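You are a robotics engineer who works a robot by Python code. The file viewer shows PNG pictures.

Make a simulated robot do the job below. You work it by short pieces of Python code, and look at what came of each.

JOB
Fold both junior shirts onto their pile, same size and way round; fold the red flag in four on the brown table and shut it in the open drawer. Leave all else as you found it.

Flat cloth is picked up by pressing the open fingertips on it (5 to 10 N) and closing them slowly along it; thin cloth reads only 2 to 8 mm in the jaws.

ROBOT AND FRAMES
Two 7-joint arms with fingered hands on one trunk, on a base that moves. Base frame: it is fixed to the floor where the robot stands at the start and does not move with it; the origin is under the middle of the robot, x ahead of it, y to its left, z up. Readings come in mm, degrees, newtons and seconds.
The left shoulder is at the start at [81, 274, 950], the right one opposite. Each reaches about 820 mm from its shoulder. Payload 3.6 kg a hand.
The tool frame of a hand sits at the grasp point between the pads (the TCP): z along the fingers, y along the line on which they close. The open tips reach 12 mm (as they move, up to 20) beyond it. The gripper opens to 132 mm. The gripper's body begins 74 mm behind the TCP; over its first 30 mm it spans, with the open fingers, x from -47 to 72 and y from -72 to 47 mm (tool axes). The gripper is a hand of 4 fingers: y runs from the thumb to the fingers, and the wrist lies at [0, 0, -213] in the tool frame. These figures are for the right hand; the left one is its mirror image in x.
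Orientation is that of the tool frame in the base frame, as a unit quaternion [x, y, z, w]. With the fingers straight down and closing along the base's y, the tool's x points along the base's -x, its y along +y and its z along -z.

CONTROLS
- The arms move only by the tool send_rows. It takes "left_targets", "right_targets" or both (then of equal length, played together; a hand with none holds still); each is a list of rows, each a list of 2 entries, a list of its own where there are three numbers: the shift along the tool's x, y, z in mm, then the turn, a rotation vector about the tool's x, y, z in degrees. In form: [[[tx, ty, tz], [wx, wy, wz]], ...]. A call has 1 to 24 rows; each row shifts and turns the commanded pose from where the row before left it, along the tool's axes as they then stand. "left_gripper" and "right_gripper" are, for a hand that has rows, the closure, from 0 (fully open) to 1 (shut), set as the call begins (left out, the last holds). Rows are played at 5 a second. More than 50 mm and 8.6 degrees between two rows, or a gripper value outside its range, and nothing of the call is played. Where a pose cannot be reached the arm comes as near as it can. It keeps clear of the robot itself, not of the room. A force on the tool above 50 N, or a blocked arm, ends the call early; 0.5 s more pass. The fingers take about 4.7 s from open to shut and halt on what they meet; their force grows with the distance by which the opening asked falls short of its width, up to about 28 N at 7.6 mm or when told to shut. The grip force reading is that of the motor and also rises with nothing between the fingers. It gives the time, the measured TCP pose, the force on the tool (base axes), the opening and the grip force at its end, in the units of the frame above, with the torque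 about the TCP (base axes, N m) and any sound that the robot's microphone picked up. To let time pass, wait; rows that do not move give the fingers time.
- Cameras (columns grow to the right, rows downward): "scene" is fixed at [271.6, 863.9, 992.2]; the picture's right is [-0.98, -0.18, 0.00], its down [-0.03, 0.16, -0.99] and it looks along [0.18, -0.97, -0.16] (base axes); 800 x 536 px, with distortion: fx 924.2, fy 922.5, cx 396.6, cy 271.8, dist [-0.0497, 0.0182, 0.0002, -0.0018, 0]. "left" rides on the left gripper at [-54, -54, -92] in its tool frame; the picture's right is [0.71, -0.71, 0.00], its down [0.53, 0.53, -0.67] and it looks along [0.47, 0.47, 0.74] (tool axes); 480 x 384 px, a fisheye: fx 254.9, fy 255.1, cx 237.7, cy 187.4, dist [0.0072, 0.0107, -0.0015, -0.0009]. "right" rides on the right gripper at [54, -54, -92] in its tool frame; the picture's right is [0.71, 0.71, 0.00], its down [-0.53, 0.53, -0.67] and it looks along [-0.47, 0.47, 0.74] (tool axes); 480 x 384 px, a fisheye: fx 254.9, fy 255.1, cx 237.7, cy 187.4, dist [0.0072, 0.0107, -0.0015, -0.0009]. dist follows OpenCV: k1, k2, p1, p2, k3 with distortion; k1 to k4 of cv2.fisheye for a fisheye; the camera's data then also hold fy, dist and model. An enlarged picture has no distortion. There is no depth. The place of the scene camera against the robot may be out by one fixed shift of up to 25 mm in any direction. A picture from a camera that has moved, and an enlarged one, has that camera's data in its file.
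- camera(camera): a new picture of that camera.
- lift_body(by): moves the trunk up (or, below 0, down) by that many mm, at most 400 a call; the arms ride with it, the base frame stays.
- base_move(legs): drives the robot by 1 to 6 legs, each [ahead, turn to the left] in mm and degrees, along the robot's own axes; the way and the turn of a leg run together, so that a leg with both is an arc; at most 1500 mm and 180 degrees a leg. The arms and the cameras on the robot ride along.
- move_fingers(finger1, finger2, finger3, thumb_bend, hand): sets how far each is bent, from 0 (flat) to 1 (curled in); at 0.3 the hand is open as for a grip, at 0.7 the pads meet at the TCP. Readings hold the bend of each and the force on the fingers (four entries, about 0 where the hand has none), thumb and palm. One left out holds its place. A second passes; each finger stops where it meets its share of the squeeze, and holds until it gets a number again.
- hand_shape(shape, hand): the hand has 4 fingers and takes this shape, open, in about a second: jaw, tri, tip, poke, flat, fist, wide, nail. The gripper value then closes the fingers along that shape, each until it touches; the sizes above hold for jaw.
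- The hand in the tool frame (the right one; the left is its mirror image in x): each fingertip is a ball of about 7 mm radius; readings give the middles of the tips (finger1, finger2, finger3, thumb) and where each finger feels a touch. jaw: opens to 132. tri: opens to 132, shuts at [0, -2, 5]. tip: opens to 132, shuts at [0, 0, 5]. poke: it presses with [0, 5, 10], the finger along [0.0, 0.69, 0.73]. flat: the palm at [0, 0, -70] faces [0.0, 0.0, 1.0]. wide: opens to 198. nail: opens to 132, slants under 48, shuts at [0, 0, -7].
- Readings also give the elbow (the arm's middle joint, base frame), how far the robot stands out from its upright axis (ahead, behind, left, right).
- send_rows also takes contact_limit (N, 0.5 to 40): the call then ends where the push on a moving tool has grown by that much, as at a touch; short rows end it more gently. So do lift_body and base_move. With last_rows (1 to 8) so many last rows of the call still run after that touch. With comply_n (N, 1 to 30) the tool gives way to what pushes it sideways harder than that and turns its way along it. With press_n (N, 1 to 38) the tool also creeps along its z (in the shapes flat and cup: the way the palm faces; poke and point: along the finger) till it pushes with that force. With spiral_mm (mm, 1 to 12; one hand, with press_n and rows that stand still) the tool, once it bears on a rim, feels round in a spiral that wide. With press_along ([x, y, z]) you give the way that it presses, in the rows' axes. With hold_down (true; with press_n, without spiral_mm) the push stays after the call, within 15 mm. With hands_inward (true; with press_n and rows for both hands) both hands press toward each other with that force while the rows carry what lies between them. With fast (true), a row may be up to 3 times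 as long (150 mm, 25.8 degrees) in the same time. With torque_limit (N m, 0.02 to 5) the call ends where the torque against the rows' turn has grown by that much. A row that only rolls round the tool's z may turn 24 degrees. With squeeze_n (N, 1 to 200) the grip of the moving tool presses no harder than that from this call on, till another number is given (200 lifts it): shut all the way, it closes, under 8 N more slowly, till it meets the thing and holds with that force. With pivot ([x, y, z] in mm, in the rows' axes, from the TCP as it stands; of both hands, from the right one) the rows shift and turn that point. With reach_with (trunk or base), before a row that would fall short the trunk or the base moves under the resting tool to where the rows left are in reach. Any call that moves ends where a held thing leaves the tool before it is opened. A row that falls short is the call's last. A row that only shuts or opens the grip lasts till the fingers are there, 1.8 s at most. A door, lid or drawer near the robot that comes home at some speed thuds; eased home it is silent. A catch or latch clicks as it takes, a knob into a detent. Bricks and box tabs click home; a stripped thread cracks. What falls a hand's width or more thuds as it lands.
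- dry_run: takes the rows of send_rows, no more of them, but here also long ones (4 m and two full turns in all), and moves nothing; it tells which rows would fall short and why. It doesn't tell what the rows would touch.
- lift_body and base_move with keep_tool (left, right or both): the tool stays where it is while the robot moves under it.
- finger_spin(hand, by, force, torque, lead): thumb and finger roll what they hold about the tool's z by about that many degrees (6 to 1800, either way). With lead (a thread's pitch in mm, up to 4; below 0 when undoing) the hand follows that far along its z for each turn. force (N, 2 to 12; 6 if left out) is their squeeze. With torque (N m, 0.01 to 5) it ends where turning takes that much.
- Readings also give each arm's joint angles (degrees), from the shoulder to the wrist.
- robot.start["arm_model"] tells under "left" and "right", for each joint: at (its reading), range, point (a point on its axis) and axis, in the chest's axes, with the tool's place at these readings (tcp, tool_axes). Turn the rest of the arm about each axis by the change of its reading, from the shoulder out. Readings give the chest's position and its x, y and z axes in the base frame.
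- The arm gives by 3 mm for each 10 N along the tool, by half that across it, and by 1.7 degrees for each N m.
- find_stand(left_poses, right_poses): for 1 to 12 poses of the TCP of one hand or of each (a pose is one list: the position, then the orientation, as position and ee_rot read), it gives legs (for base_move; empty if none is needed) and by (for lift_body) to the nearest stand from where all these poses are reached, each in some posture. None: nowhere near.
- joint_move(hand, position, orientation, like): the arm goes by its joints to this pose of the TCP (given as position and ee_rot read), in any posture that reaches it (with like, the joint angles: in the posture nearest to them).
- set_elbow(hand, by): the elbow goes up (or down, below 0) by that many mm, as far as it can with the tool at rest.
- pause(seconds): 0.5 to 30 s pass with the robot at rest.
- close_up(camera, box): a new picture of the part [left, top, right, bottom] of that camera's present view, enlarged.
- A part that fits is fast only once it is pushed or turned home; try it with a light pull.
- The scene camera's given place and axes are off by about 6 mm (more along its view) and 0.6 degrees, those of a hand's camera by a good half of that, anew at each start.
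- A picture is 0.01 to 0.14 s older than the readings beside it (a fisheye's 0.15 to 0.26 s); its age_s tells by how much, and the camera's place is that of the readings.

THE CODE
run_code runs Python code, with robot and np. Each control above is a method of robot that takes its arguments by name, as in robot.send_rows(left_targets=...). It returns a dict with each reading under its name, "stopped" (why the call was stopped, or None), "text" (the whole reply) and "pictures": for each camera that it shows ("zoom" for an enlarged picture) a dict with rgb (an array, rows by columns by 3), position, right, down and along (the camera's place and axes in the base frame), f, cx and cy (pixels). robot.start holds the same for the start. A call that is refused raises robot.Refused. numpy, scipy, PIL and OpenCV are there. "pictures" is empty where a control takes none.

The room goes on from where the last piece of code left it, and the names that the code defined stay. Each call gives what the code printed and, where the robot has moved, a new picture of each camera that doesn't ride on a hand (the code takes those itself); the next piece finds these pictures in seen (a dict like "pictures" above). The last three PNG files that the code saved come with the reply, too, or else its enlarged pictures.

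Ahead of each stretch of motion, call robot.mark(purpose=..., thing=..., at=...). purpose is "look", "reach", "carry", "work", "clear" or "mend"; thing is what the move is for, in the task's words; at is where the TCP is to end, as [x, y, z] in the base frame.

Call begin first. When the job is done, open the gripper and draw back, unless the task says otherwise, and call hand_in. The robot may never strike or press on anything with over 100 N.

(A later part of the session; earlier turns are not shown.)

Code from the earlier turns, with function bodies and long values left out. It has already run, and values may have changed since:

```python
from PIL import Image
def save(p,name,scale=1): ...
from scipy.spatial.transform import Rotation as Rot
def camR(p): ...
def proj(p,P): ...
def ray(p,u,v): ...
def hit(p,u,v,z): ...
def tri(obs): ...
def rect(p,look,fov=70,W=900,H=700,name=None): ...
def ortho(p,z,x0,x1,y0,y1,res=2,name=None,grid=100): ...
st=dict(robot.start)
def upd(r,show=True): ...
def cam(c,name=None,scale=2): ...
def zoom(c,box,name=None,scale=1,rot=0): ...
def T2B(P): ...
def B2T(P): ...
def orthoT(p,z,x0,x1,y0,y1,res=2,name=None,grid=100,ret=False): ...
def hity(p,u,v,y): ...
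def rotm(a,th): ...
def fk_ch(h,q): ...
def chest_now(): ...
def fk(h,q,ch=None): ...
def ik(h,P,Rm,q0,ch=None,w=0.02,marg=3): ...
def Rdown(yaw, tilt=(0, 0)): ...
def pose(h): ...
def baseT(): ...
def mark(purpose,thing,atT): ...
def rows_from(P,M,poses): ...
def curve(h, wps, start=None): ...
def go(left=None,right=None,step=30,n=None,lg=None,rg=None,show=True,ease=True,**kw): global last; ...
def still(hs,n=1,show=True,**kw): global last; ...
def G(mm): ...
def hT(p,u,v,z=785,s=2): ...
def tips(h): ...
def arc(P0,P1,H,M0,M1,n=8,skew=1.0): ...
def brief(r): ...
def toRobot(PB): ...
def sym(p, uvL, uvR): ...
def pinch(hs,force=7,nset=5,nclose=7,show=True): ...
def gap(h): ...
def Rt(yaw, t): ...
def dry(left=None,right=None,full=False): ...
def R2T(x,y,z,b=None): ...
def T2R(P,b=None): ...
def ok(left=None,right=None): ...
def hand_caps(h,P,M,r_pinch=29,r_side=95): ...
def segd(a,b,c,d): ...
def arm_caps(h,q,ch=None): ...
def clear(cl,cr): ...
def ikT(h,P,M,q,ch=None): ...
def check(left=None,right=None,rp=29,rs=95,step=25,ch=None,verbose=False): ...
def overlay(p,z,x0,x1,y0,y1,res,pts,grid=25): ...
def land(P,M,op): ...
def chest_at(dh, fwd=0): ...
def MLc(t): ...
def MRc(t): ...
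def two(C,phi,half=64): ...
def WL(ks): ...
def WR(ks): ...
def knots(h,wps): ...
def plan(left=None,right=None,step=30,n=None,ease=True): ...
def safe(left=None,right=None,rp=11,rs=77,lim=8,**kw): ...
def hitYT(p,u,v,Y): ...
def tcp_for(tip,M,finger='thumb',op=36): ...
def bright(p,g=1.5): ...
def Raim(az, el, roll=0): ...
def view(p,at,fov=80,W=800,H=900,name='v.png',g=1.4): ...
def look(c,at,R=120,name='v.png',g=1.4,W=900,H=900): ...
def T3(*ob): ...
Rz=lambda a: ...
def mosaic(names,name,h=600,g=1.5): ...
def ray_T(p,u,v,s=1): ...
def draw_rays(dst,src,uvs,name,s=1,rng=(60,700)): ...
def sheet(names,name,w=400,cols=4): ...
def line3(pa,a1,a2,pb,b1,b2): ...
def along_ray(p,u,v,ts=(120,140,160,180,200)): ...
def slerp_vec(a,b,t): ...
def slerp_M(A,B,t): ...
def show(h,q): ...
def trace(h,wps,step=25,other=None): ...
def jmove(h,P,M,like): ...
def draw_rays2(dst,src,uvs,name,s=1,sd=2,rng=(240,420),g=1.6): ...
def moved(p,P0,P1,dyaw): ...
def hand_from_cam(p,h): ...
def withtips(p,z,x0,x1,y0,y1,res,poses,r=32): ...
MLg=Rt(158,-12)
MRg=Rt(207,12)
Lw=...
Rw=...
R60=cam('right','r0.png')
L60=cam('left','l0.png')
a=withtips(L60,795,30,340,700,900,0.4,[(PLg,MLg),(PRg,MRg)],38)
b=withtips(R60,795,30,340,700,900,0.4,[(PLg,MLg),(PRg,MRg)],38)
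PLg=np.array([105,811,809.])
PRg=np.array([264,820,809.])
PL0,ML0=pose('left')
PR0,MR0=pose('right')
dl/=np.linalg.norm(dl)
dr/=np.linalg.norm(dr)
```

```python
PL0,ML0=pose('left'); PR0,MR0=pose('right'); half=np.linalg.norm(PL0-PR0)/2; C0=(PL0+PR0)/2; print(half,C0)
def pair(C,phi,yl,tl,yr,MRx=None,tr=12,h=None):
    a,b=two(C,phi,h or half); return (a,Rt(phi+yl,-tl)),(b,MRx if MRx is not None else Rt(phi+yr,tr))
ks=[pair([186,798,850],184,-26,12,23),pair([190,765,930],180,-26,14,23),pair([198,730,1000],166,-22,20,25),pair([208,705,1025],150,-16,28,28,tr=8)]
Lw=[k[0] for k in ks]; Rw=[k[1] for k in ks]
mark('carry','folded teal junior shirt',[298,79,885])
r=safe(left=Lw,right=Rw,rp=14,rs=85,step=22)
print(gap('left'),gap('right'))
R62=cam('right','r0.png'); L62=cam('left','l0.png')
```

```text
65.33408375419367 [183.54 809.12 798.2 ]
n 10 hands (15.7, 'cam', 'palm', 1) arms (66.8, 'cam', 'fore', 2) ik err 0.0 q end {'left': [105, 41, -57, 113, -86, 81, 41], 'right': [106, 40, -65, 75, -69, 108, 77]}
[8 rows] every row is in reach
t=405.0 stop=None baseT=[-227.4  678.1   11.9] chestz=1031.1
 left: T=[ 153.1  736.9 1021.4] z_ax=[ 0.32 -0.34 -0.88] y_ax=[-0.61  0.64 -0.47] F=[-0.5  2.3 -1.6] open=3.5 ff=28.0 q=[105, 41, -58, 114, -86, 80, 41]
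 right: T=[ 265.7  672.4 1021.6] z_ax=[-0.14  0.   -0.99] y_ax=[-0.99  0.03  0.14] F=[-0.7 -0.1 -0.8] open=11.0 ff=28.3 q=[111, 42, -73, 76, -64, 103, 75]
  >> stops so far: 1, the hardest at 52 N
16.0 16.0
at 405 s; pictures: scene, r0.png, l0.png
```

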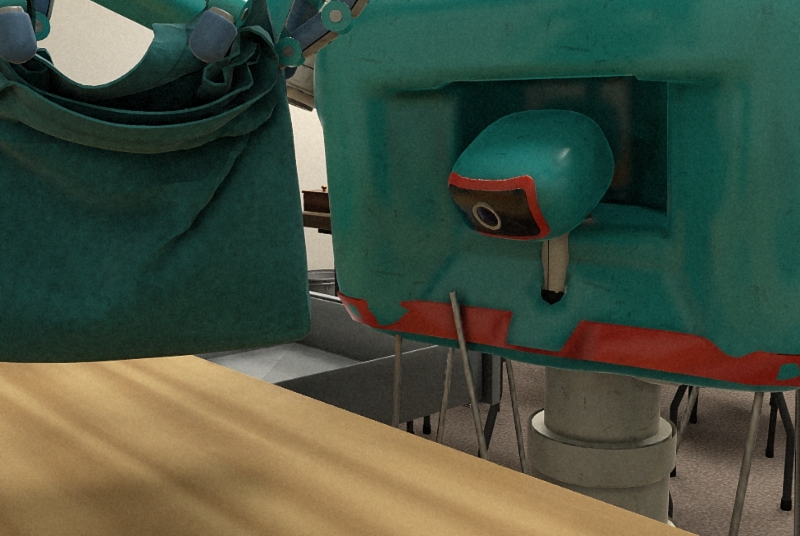

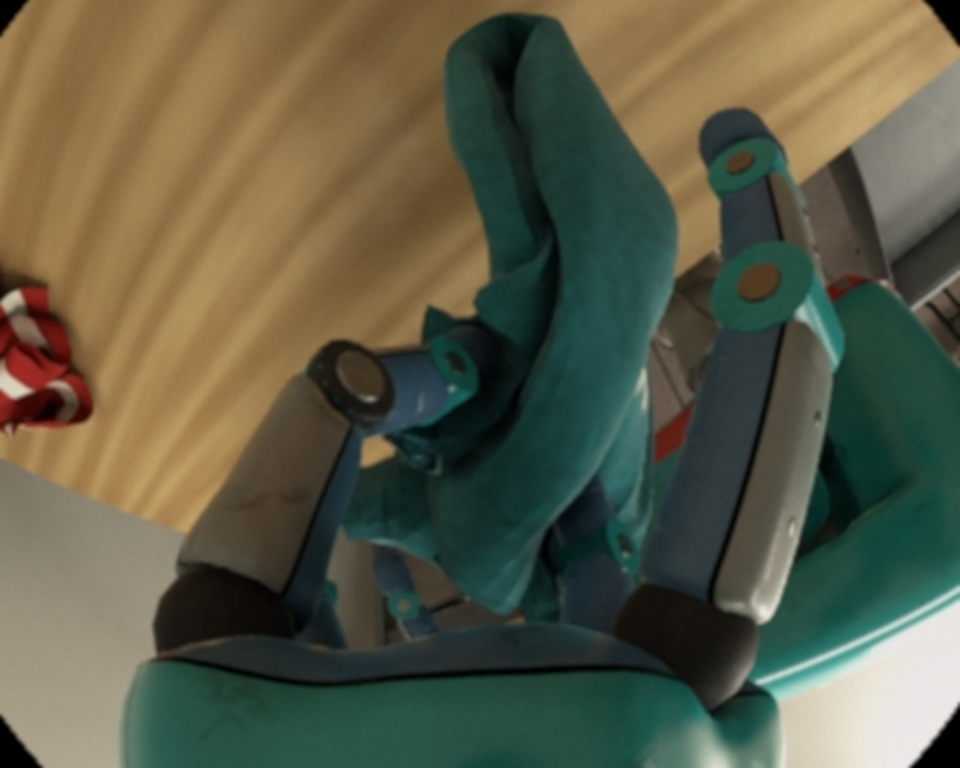

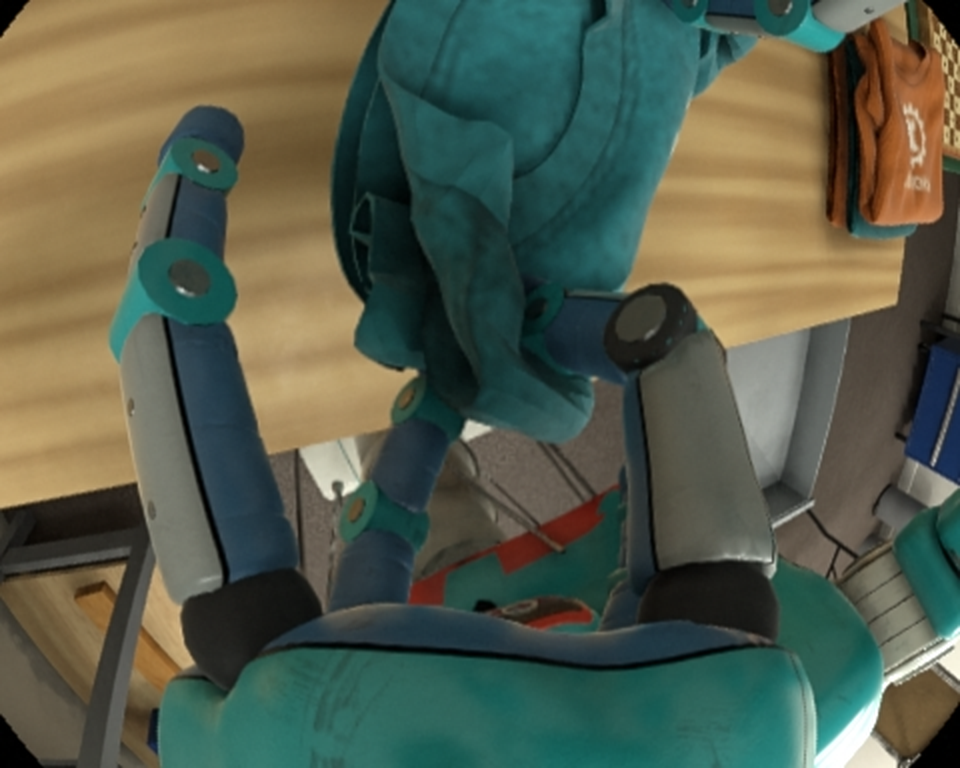

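```python
print(baseT())
print(pose('left'),pose('right'))
print(gap('left'),gap('right'))
print(st.keys())
```

```text
[-227.4   678.09   11.9 ]
(array([ 153.11,  736.89, 1021.4 ]), array([[-0.72, -0.61,  0.32],
       [-0.69,  0.64, -0.34],
       [ 0.  , -0.47, -0.88]])) (array([ 265.71,  672.43, 1021.6 ]), array([[-0.03, -0.99, -0.14],
       [-1.  ,  0.03,  0.  ],
       [-0.  ,  0.14, -0.99]]))
16.0 16.0
dict_keys(['stopped', 'text', 'time_s', 'left_position', 'left_ee_rot', 'left_force', 'left_ft_torque', 'left_opening', 'left_finger_force', 'left_shape', 'left_bend', 'left_finger forces', 'left_fingertips', 'left_joint angles', 'left_elbow', 'right_position', 'right_ee_rot', 'right_force', 'right_ft_torque', 'right_opening', 'right_finger_force', 'right_shape', 'right_bend', 'right_finger forces', 'right_fingertips', 'right_joint angles', 'right_elbow', 'trunk travel left (down, up)', 'robot x, y, heading', 'stands out', 'chest position', 'chest axes', 'pictures', 'arm_model', "left joints allow a turn about the tool's z of", "right joints allow a turn about the tool's z of", 'left_mean force', 'right_mean force', 'left_touch', 'right_touch', 'right hand out of reach, approached as far as the arm can', 'stops so far', 'stopped in row 13 (right hand)', 'stopped in row 5 (right hand)'])
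at 405 s; pictures: none, as the robot has not moved
```

```python
ps=cam('scene','s.png',scale=1); pl=cam('left','l.png'); pr=cam('right','r.png')
print(st['chest position'],st['trunk travel left (down, up)'],st['stands out'])
print(st['left_joint angles'],st['right_joint angles'])
```

```text
[236.9, 101.4, 1031.1] [-308.0, 368.0] [570.0, 260.0, 400.0, 410.0]
[104.8, 40.7, -57.8, 113.5, -86.3, 80.0, 41.2] [110.9, 41.9, -73.4, 75.5, -63.6, 103.3, 75.0]
at 406 s; pictures: s.png, l.png, r.png
```

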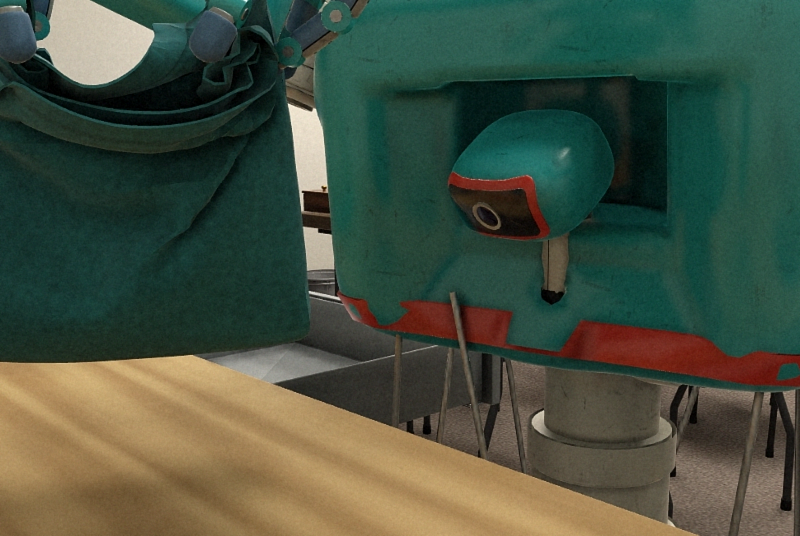

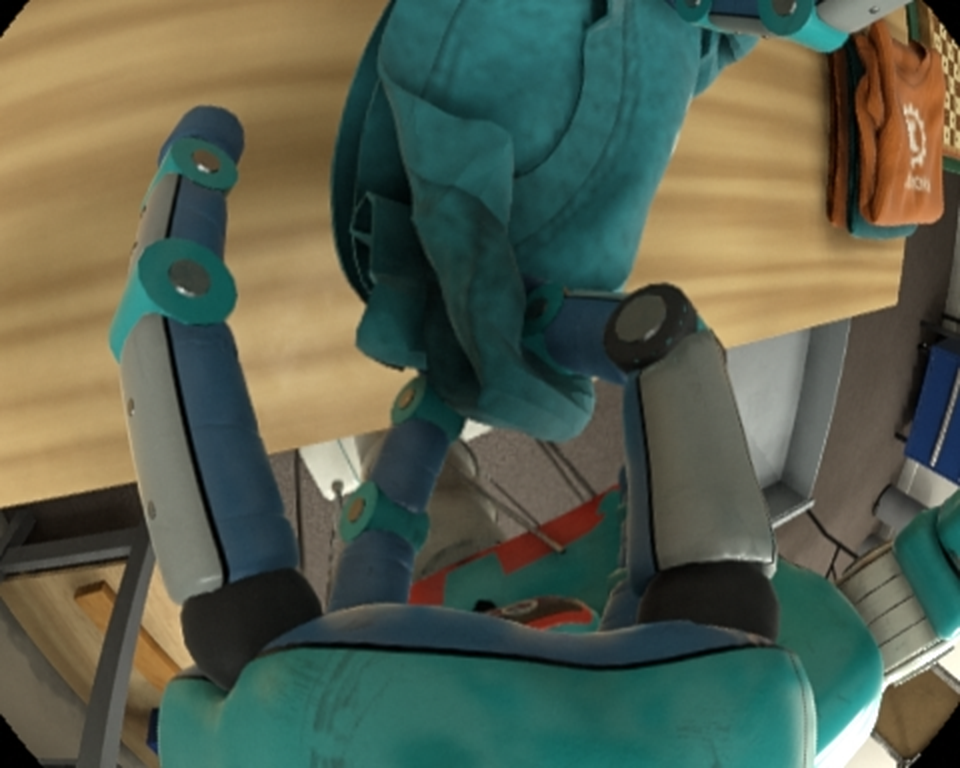

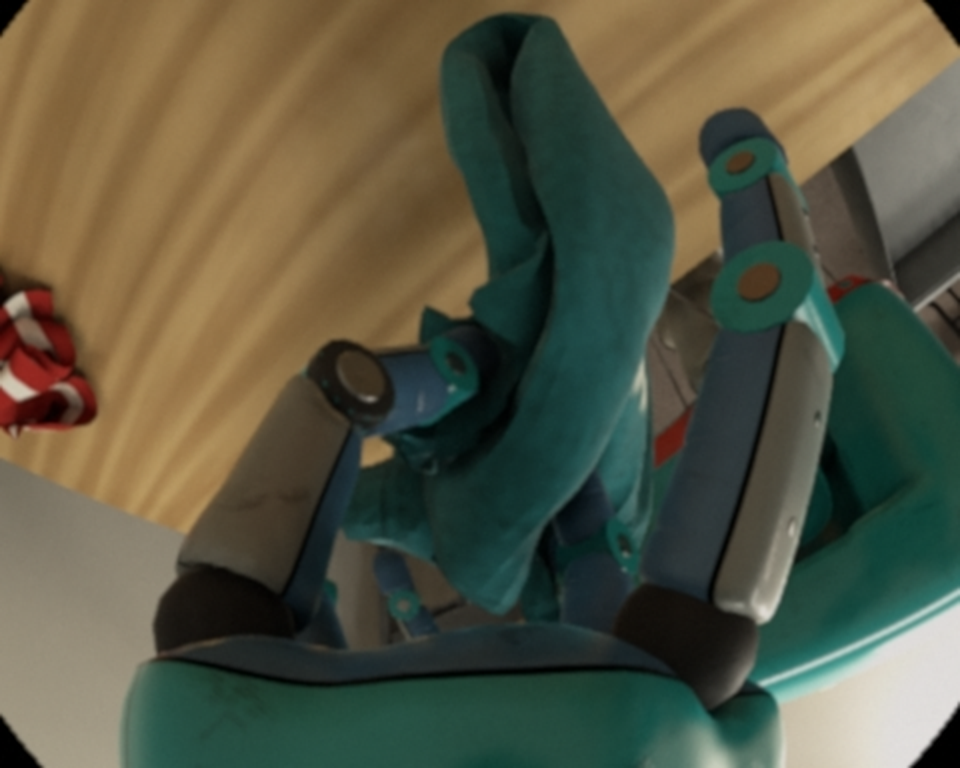

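```python
PL,ML=pose('left');PR,MR=pose('right')
nrm=np.cross(PL-PR,[0,0,1]); nrm/=np.linalg.norm(nrm)
for u,v in [(310,338),(200,355),(50,362),(0,362),(295,150)]:
    o,d=ray_T(ps,u,v,1); t=np.dot(PL-o,nrm)/np.dot(d,nrm); print((u,v),(o+t*d).round())
print(nrm)
ch,b=chest_at(-43,40); ch=(ch[0]+[0,0,60],ch[1]); print(b)
def tryik(poses,ch,q0=None):
    q={h:np.array(st[h+'_joint angles']) for h in('left','right')} if q0 is None else dict(q0)
    for (L,R) in poses:
        s=''
        for h,(P,M) in (('left',L),('right',R)):
            for k in range(3): q[h],e,ea=ikT(h,P,M,q[h],ch)
            s+=f" {h} {np.round(P)} e={e:.1f}/{ea:.1f} q={np.round(q[h]).astype(int).tolist()}"
        c=clear(hand_caps('left',*L,11,77),hand_caps('right',*R,11,77))
        print(s,'clr',round(c[0]))
    return q
```

```text
(310, 338) [140. 744. 883.]
(200, 355) [188. 717. 877.]
(50, 362) [251. 681. 877.]
(0, 362) [271. 670. 878.]
(295, 150) [146. 741. 979.]
[ 0.5   0.87 -0.  ]
[-183.2  699.6  -31.1]
at 406 s; pictures: none, as the robot has not moved
```

```python
for dh,fw in [(-43,40),(-43,55),(-45,55)]:
    ch,b=chest_at(dh,fw); ch=(ch[0]+[0,0,60],ch[1]); print('---',b)
    b0=baseT()
    Rz=Rot.from_euler('z',dh,degrees=True).as_matrix()
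    ride=lambda P,M:(R2T(*T2R(P,b0),b=b)+[0,0,60],Rz@M)
    L0,R0=ride(PL,ML),ride(PR,MR)
    seq=[(L0,R0),
      pair([160,280,1065],98,-8,42,20,MRx=Rdown(132,(16,0))),
      pair([150,143,1040],90,0,52,0,MRx=Rdown(130,(24,0))),
      pair([200,143,960],90,0,54,0,MRx=Rdown(130,(26,0))),
      pair([298,143,886],90,0,56,0,MRx=Rdown(130,(28,0)))]
    tryik(seq,ch)
```

```text
--- [-183.2  699.6  -31.1]
 left [ 135.  483. 1081.] e=0.0/0.0 q=[105, 41, -58, 113, -86, 80, 41] right [ 174.  359. 1082.] e=0.0/0.0 q=[111, 42, -73, 75, -64, 103, 75] clr 49
 left [ 151.  345. 1065.] e=0.0/0.0 q=[103, 26, -63, 93, -102, 64, 34] right [ 169.  215. 1065.] e=0.0/0.0 q=[102, 64, -72, 89, -78, 85, 66] clr 59
 left [ 150.  208. 1040.] e=0.0/0.0 q=[103, 5, -66, 60, -107, 47, 22] right [ 150.   78. 1040.] e=0.0/0.0 q=[92, 73, -70, 77, -77, 76, 45] clr 66
 left [200. 208. 960.] e=0.0/0.0 q=[94, 5, -69, 55, -108, 38, 14] right [200.  78. 960.] e=0.0/0.0 q=[86, 64, -72, 71, -81, 66, 43] clr 67
 left [298. 208. 886.] e=0.8/0.1 q=[90, -9, -47, 11, -85, 35, -45] right [298.  78. 886.] e=0.0/0.0 q=[85, 38, -72, 32, -80, 61, 27] clr 68
--- [-168.41  697.1   -31.1 ]
 left [ 150.  481. 1081.] e=0.0/0.0 q=[105, 41, -58, 113, -86, 80, 41] right [ 188.  357. 1082.] e=0.0/0.0 q=[111, 42, -73, 75, -64, 103, 75] clr 49
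 left [ 151.  345. 1065.] e=0.0/0.0 q=[103, 26, -63, 95, -103, 65, 37] right [ 169.  215. 1065.] e=0.0/0.0 q=[102, 66, -71, 93, -78, 85, 67] clr 59
 left [ 150.  208. 1040.] e=0.0/0.0 q=[104, 5, -66, 62, -109, 48, 26] right [ 150.   78. 1040.] e=0.0/0.0 q=[92, 76, -70, 81, -77, 76, 46] clr 66
 left [200. 208. 960.] e=0.0/0.0 q=[94, 6, -70, 59, -111, 38, 20] right [200.  78. 960.] e=0.0/0.0 q=[85, 67, -72, 75, -81, 65, 45] clr 67
 left [298. 208. 886.] e=0.0/0.0 q=[85, -2, -56, 30, -94, 33, -26] right [298.  78. 886.] e=0.0/0.0 q=[84, 44, -73, 43, -81, 59, 33] clr 68
--- [-167.85  697.31  -33.1 ]
 left [ 143.  470. 1081.] e=0.0/0.0 q=[105, 41, -58, 113, -86, 80, 41] right [ 177.  345. 1082.] e=0.0/0.0 q=[111, 42, -73, 75, -64, 103, 75] clr 49
 left [ 151.  345. 1065.] e=0.0/0.0 q=[102, 28, -63, 98, -104, 66, 39] right [ 169.  215. 1065.] e=0.0/0.0 q=[102, 63, -71, 90, -78, 85, 66] clr 59
 left [ 150.  208. 1040.] e=0.0/0.0 q=[103, 8, -67, 66, -111, 49, 29] right [ 150.   78. 1040.] e=0.0/0.0 q=[93, 72, -70, 78, -77, 76, 45] clr 66
 left [200. 208. 960.] e=0.0/0.0 q=[93, 9, -71, 63, -114, 39, 24] right [200.  78. 960.] e=0.0/0.0 q=[86, 63, -72, 72, -81, 66, 44] clr 67
 left [298. 208. 886.] e=0.0/0.0 q=[83, 4, -61, 38, -98, 32, -16] right [298.  78. 886.] e=0.0/0.0 q=[85, 38, -72, 36, -81, 60, 29] clr 68
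at 406 s; pictures: none, as the robot has not moved
```

```python
mark('carry','teal junior shirt',[298,143,886])
r=upd(robot.lift_body(by=60))
r=upd(robot.base_move(legs=[[48,-44]]))
pl=cam('left','l.png'); pr=cam('right','r.png')
```

```text
t=407.6 stop=None baseT=[-227.4  678.1   11.9] chestz=1090.8
 left: T=[ 154.   736.8 1079.9] z_ax=[ 0.33 -0.33 -0.88] y_ax=[-0.61  0.64 -0.47] F=[-0.6  2.2 -1.7] open=3.5 ff=28.0 q=[100, 38, -54, 112, -89, 84, 40]
 right: T=[ 267.3  672.6 1080.8] z_ax=[-0.14  0.   -0.99] y_ax=[-0.99  0.03  0.14] F=[-0.5 -0.  -0.4] open=11.0 ff=28.2 q=[107, 40, -70, 72, -66, 106, 74]
  >> stops so far: 1, the hardest at 52 N
t=410.4 stop=None baseT=[-163.1  703.   -32.3] chestz=1091.0
 left: T=[ 150.2  477.6 1081.4] z_ax=[ 0.   -0.47 -0.88] y_ax=[ 0.01  0.88 -0.47] F=[ 1.2  1.8 -1.5] open=3.8 ff=28.1 q=[100, 38, -54, 112, -89, 84, 40]
 right: T=[ 185.8  352.4 1082.2] z_ax=[-0.09  0.1  -0.99] y_ax=[-0.68  0.72  0.13] F=[-0.4  0.2 -0.7] open=11.0 ff=28.3 q=[107, 40, -70, 73, -66, 106, 74]
  >> stops so far: 1, the hardest at 52 N
at 411 s; pictures: scene, l.png, r.png
```

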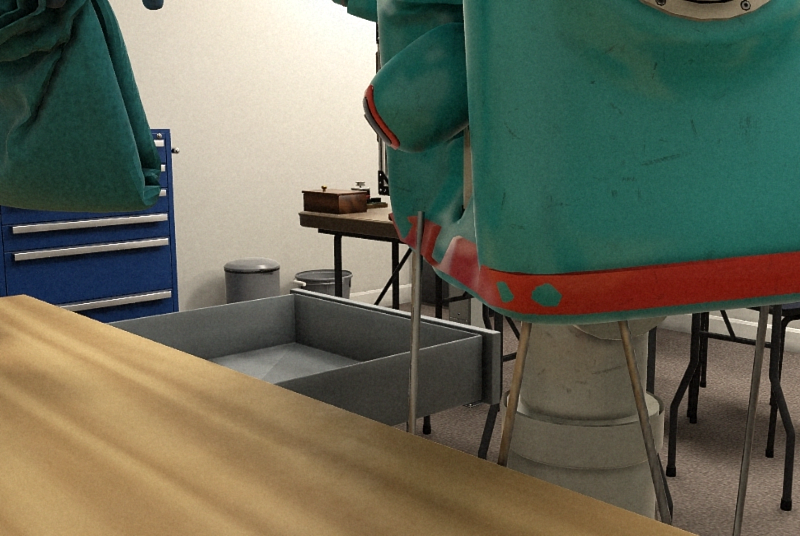

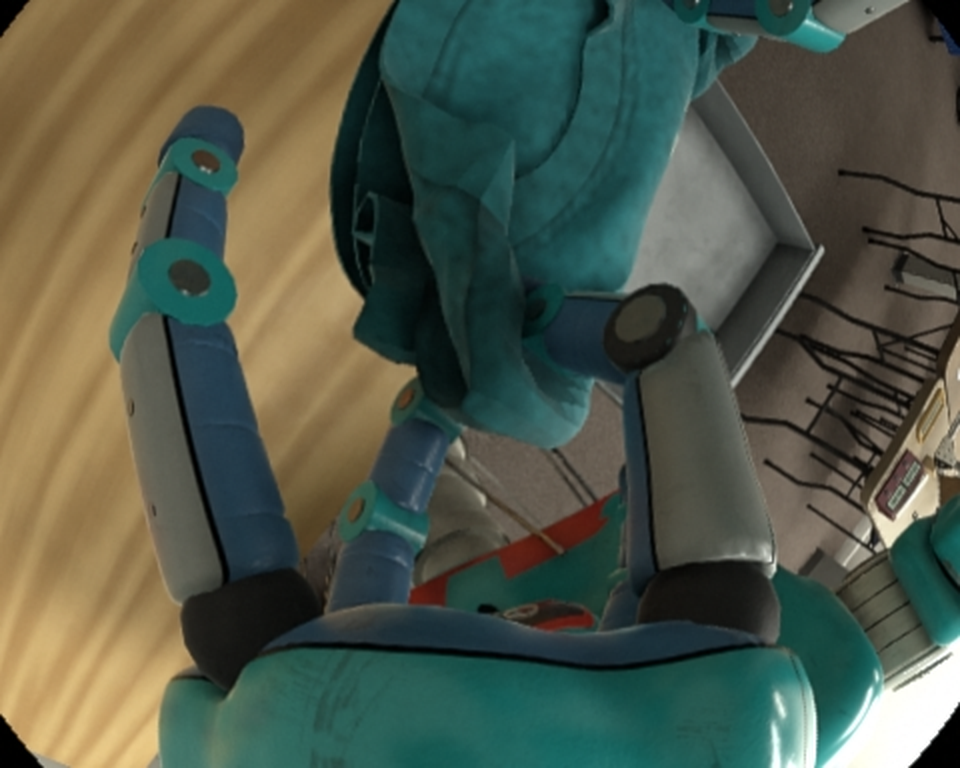

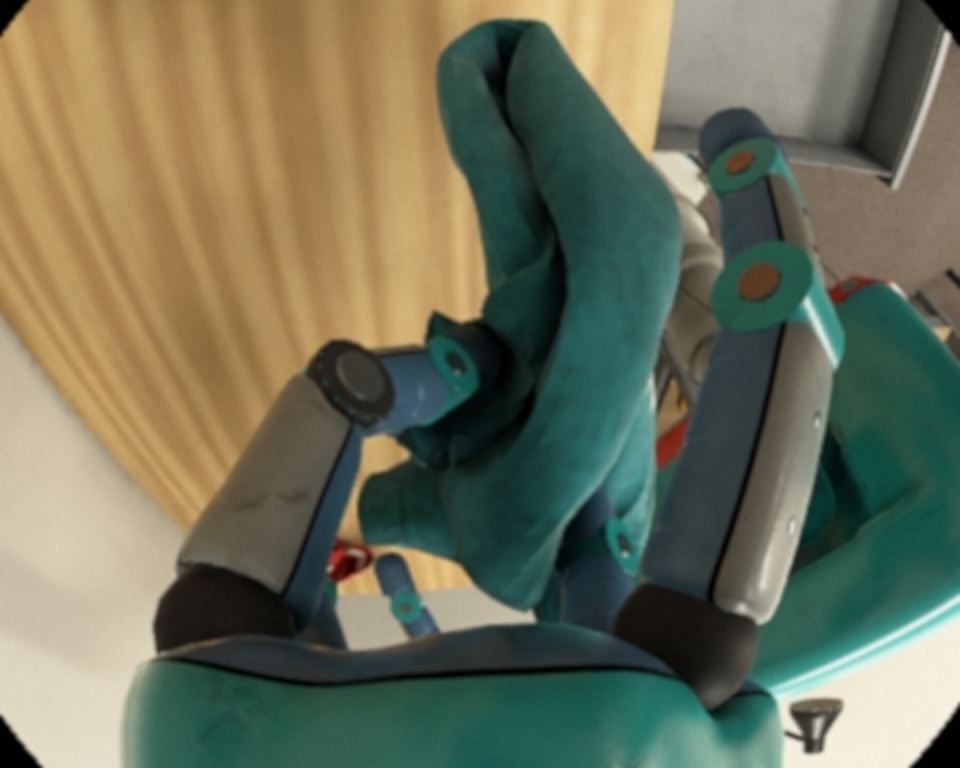

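```python
ps=seen['scene']
PL,ML=pose('left');PR,MR=pose('right'); C=(PL+PR)/2; d=(PL-PR); d[2]=0; print(C,np.degrees(np.arctan2(d[1],d[0])),np.linalg.norm(d)); d/=np.linalg.norm(d); nn=np.array([d[1],-d[0],0])
def rel(P): return np.array([np.dot(P-C,nn),np.dot(P-C,d),P[2]-C[2]]).round()
for u,v in [(160,200),(150,208),(140,212)]:
    o,dd=ray_T(ps,u,v,1); t=(105-np.dot(o-C,d))/np.dot(dd,d); print((u,v),rel(o+t*dd))
# right cam: crease end at (520,25)
for z in (930,940,950): print(z,rel(hT(pr,520,22,z)),rel(hT(pr,450,50,z)),rel(hT(pr,555,35,z)))
for z in (930,940,950): print('L',z,rel(hT(pl,625,275,z)),rel(hT(pl,690,100,z)))
zoom('scene',[0,0,300,260],'z.png')
```

```text
[ 168.02  415.02 1081.8 ] 105.90104794696317 130.1556760191426
(160, 200) [ -46.  105. -145.]
(150, 208) [ -36.  105. -150.]
(140, 212) [ -27.  105. -152.]
930 [ -51. -103. -152.] [ -18. -100. -152.] [ -65.  -93. -152.]
940 [ -50. -105. -142.] [ -18. -102. -142.] [ -63.  -95. -142.]
950 [ -48. -107. -132.] [ -18. -104. -132.] [ -61.  -97. -132.]
L 930 [-141.   13. -152.] [-134. -113. -152.]
L 940 [-134.   14. -142.] [-127. -106. -142.]
L 950 [-126.   15. -132.] [-120. -100. -132.]
at 413 s; pictures: z.png
```

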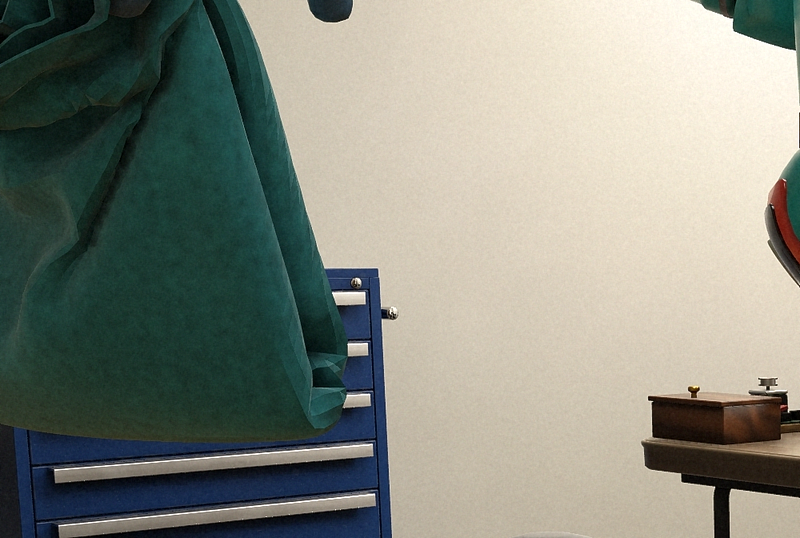

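```python
W=[pair([172,275,1068],97,-9,40,0,MRx=Rdown(132,(10,3))), pair([176,141,1034],90,0,50,0,MRx=Rdown(130,(18,0)))]
r=safe(left=[w[0] for w in W],right=[w[1] for w in W],step=28)
pl=cam('left','l.png'); pr=cam('right','r.png')
```

```text
n 10 hands (51.3, 'thumb', 'f2', 0) arms (100.7, 'cam', 'fore', 0) ik err 0.0 q end {'left': [99, 3, -61, 54, -107, 51, 16], 'right': [92, 62, -69, 64, -81, 84, 40]}
[7 rows] every row is in reach
t=416.1 stop=None baseT=[-163.1  703.   -32.3] chestz=1091.2
 left: T=[ 176.1  206.4 1034. ] z_ax=[-0.   -0.77 -0.64] y_ax=[ 0.    0.64 -0.77] F=[ 2.1  3.  -2.8] open=3.5 ff=27.9 q=[99, 3, -61, 55, -108, 51, 16]
 right: T=[ 176.7   75.6 1035.1] z_ax=[ 0.31  0.   -0.95] y_ax=[-0.61  0.76 -0.2 ] F=[-0.6  0.6 -0.5] open=9.9 ff=27.9 q=[93, 62, -71, 64, -79, 83, 40]
  >> stops so far: 1, the hardest at 52 N
at 416 s; pictures: scene, l.png, r.png
```

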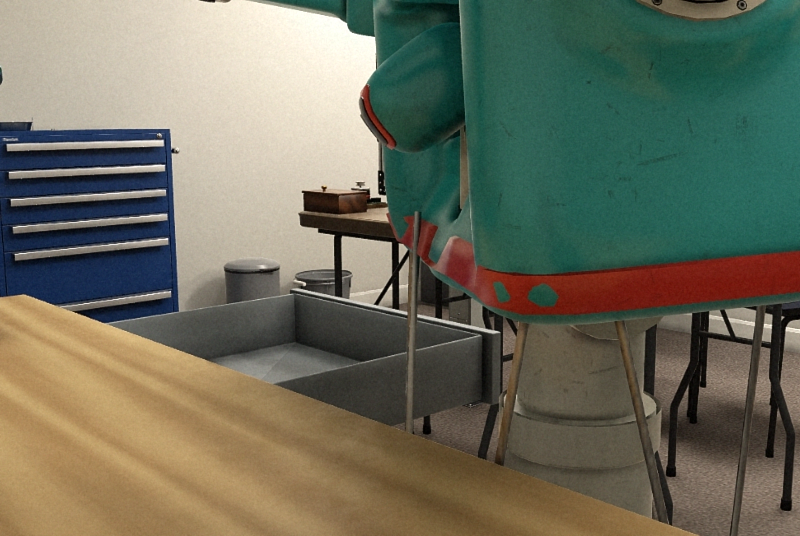

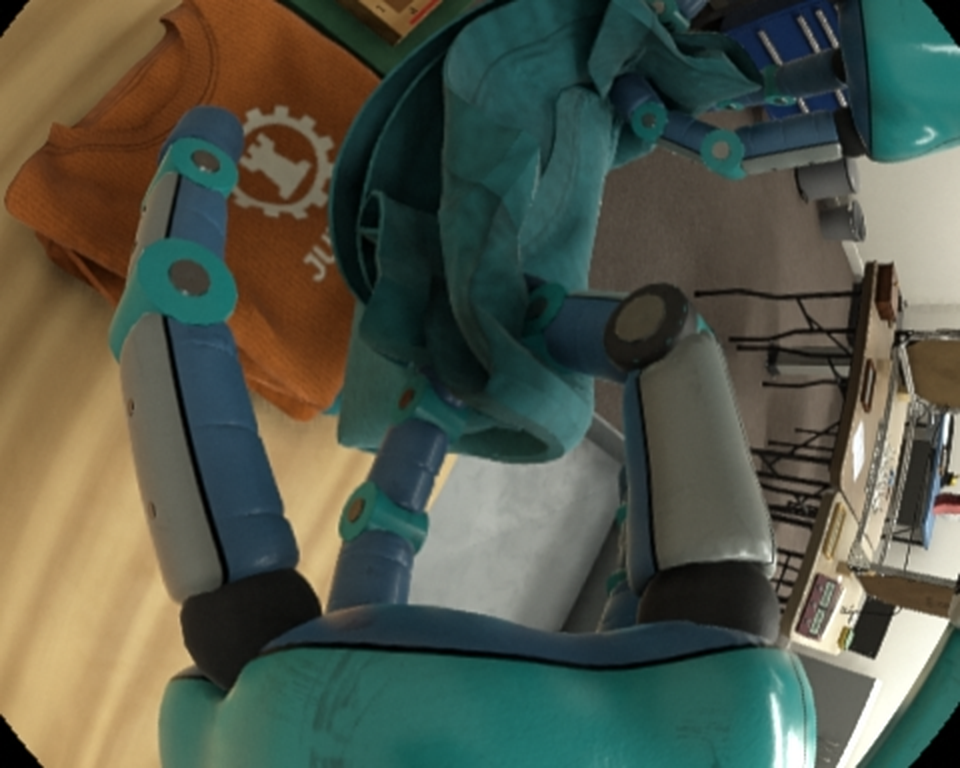

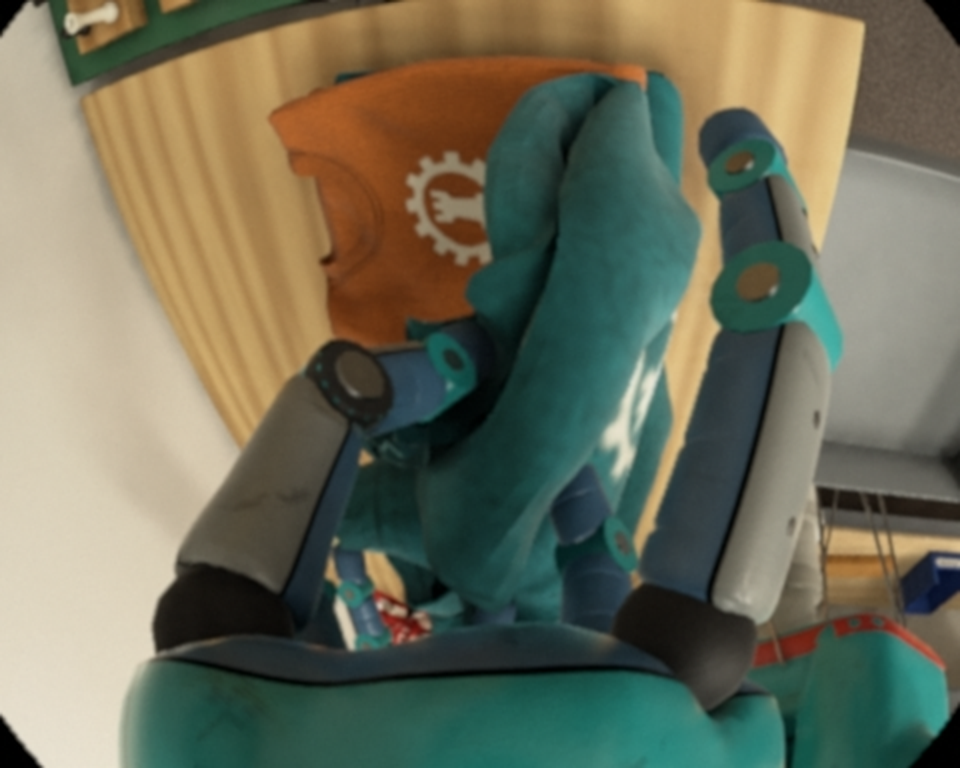

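```python
for z in (875,885,895): print(z,'R',hT(pr,615,80,z),hT(pr,640,88,z),hT(pr,570,76,z),' L',hT(pl,340,443,z))
for z in (850,858): print(z,'orange R near',hT(pr,645,68,z),'far',hT(pr,272,115,z),hT(pr,480,58,z),' L near',hT(pl,305,418,z),'far',hT(pl,8,205,z))
print('pile',hT(pr,665,72,820),hT(pr,340,75,820))
a=orthoT(pr,860,40,420,-20,300,0.5,None,20); b=orthoT(pl,860,40,420,-20,300,0.5,None,20)
Image.fromarray(np.hstack([b,a])).save('o.png')
```

```text
875 R [158.2  39.8 875. ] [146.6  42.8 875. ] [179.   38.9 875. ]  L [138.3 235.7 875. ]
885 R [157.5  38.2 885. ] [146.4  41.1 885. ] [177.5  37.3 885. ]  L [141.9 236.  885. ]
895 R [156.9  36.6 895. ] [146.2  39.4 895. ] [176.   35.7 895. ]  L [145.4 236.3 895. ]
850 orange R near [144.8  36.4 850. ] far [375.7  54.3 850. ] [230.   32.6 850. ]  L near [155.3 233.  850. ] far [363.9 228.8 850. ]
858 orange R near [144.7  35.4 858. ] far [368.8  52.7 858. ] [227.4  31.6 858. ]  L near [157.4 233.2 858. ] far [360.2 229.2 858. ]
pile [134.   41.8 820. ] [336.4  38.7 820. ]
at 416 s; pictures: o.png
```

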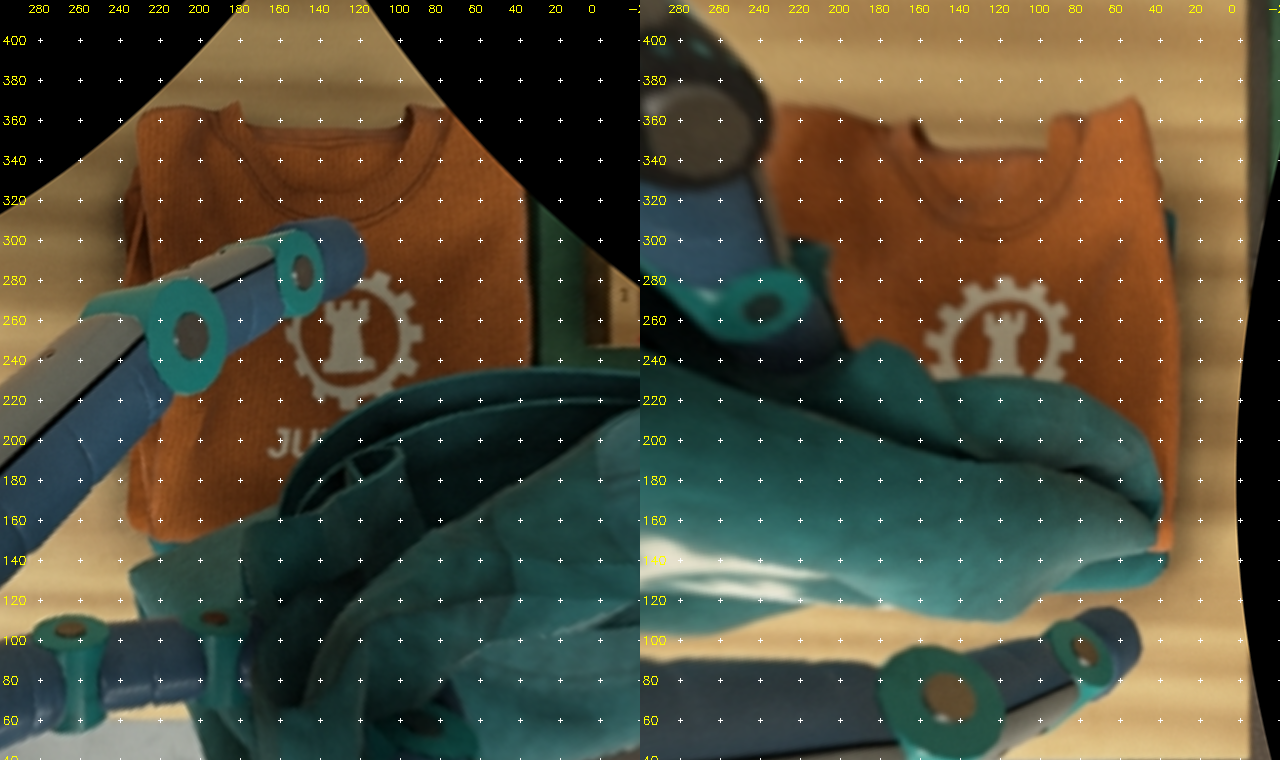

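```python
MRp=lambda t:Rdown(128,(t,0))
W=[pair([170,139,1004],90,0,50,0,MRx=MRp(18)),pair([196,139,978],90,0,51,0,MRx=MRp(18)),pair([238,139,942],90,0,52,0,MRx=MRp(20)),pair([272,139,912],90,0,54,0,MRx=MRp(22))]
r=safe(left=[w[0] for w in W],right=[w[1] for w in W],step=16)
pl=cam('left','l.png'); pr=cam('right','r.png')
a=orthoT(pr,878,40,420,-20,300,0.5,None,20); b=orthoT(pl,878,40,420,-20,300,0.5,None,20)
Image.fromarray(np.hstack([b,a])).save('o.png')
```

```text
n 6 hands (65.7, 'sideB', 'sideB', 0) arms (150.6, 'thumb', 'fore', 0) ik err 0.0 q end {'left': [86, -1, -59, 36, -101, 36, -12], 'right': [86, 41, -73, 37, -81, 69, 31]}
[5 rows] every row is in reach
t=419.8 stop=None baseT=[-163.1  703.   -32.3] chestz=1091.2
 left: T=[271.3 203.9 913.3] z_ax=[ 0.   -0.81 -0.59] y_ax=[-0.    0.59 -0.81] F=[ 2.7  3.4 -2.6] open=3.5 ff=27.7 q=[86, 0, -60, 37, -100, 36, -11]
 right: T=[272.5  73.4 911.1] z_ax=[ 0.37 -0.   -0.93] y_ax=[-0.57  0.79 -0.23] F=[-0.9  0.7 -0.3] open=9.9 ff=28.2 q=[86, 41, -72, 37, -81, 69, 32]
  >> stops so far: 1, the hardest at 52 N
at 420 s; pictures: scene, l.png, r.png, o.png
```

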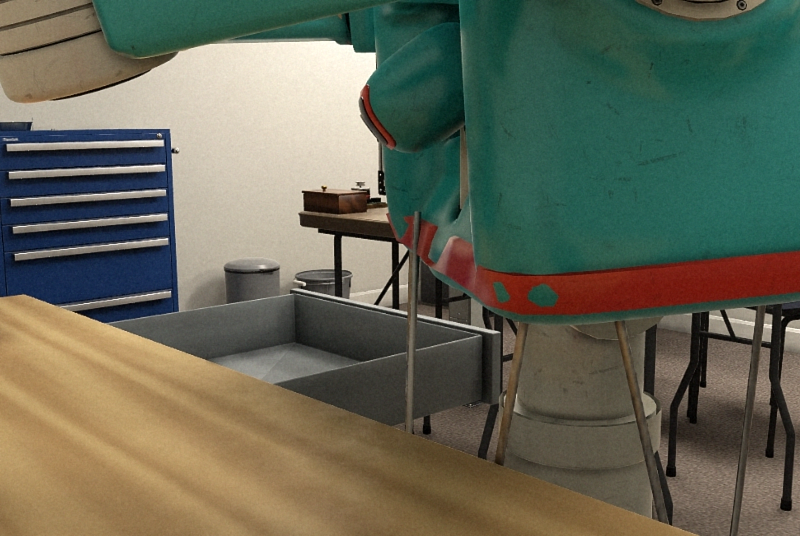

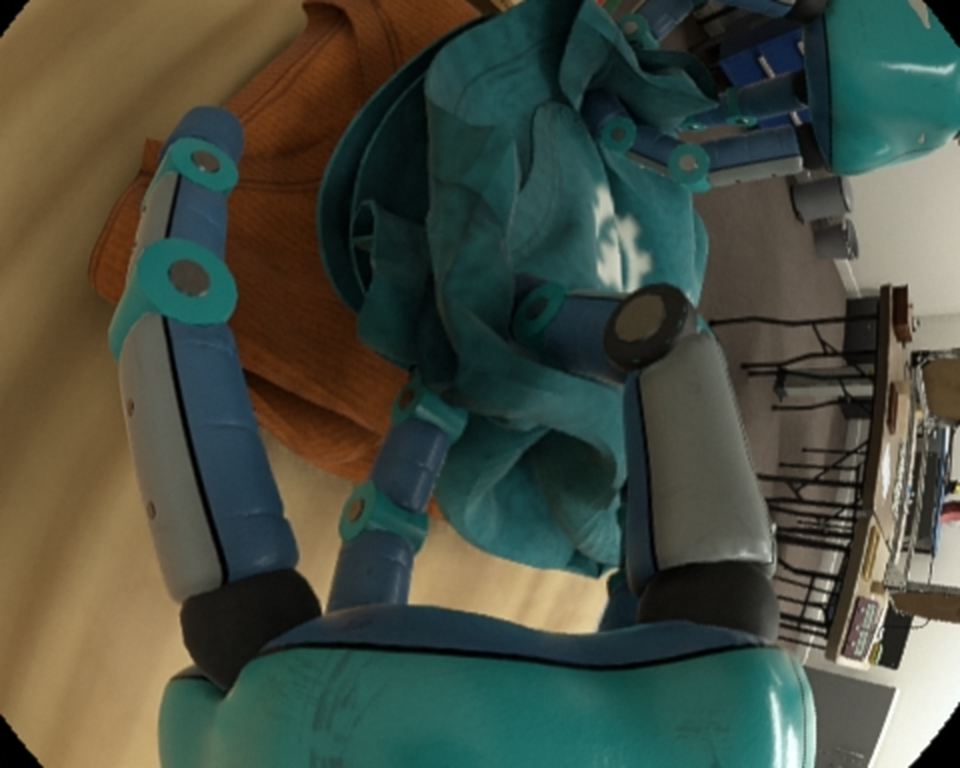

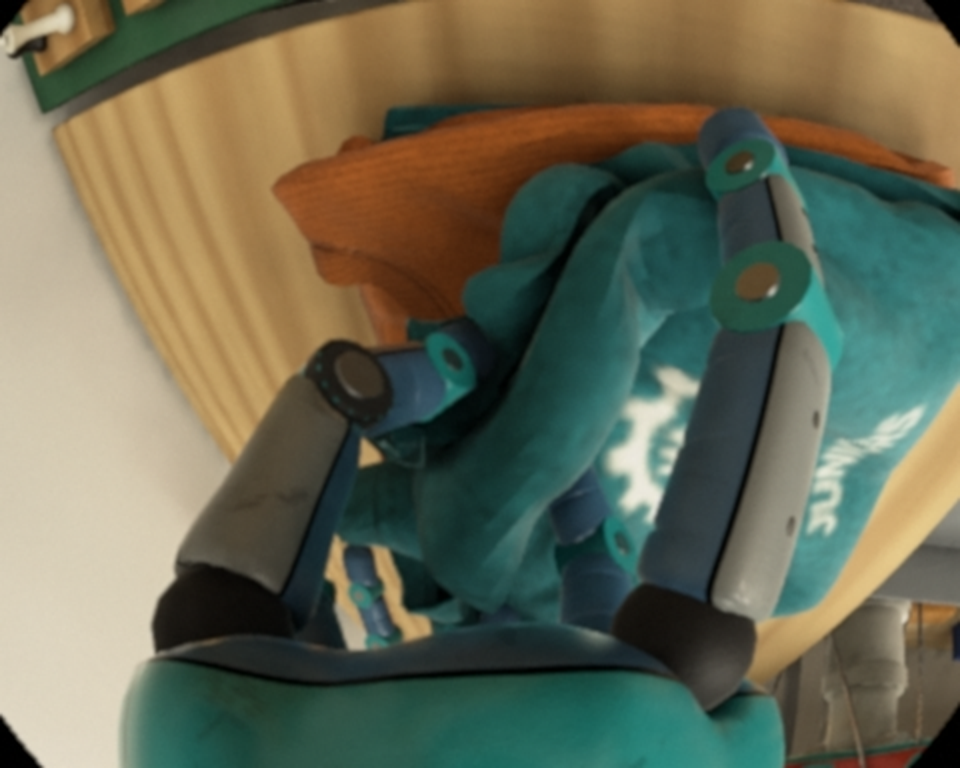

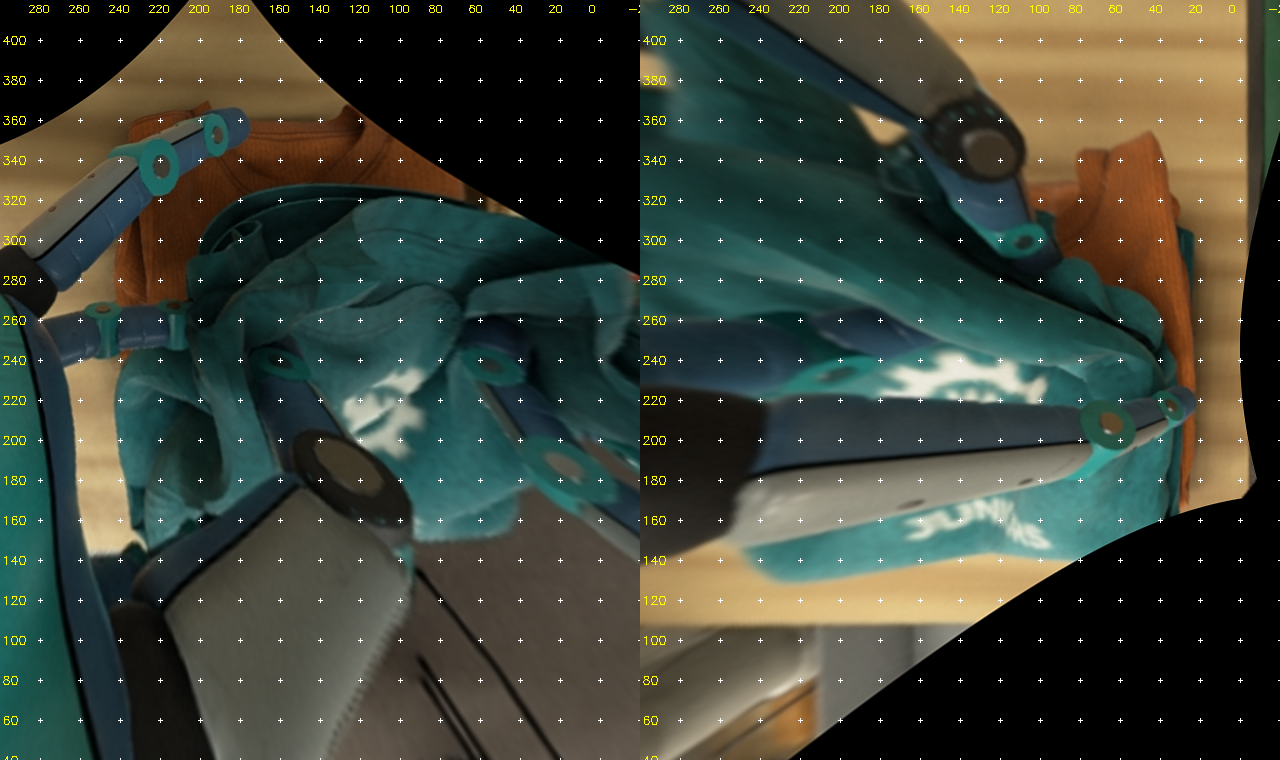

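```python
W=[pair([288,139,899],90,0,55,0,MRx=MRp(24),h=66),pair([301,139,888],90,0,56,0,MRx=MRp(26),h=68)]
r=safe(left=[w[0] for w in W],right=[w[1] for w in W],step=10)
pl=cam('left','l.png'); pr=cam('right','r.png')
a=orthoT(pr,878,40,420,-20,300,0.5,None,20); b=orthoT(pl,878,40,420,-20,300,0.5,None,20)
Image.fromarray(np.hstack([b,a])).save('o.png')
```

```text
n 2 hands (68.9, 'sideB', 'sideB', 0) arms (155.3, 'thumb', 'fore', 0) ik err 0.2 q end {'left': [84, -5, -53, 23, -92, 34, -31], 'right': [86, 30, -70, 18, -79, 65, 20]}
[1 rows] every row is in reach
t=421.3 stop=None baseT=[-163.1  703.   -32.3] chestz=1091.2
 left: T=[301.7 206.6 887.9] z_ax=[ 0.   -0.83 -0.56] y_ax=[-0.    0.56 -0.83] F=[ 2.6  3.2 -2.5] open=3.5 ff=27.7 q=[84, -5, -54, 23, -92, 34, -31]
 right: T=[300.8  71.1 888.8] z_ax=[ 0.44  0.   -0.9 ] y_ax=[-0.56  0.79 -0.27] F=[-1.2  0.9  0. ] open=9.9 ff=27.9 q=[86, 32, -70, 20, -79, 65, 21]
  >> stops so far: 1, the hardest at 52 N
at 422 s; pictures: scene, l.png, r.png, o.png
```

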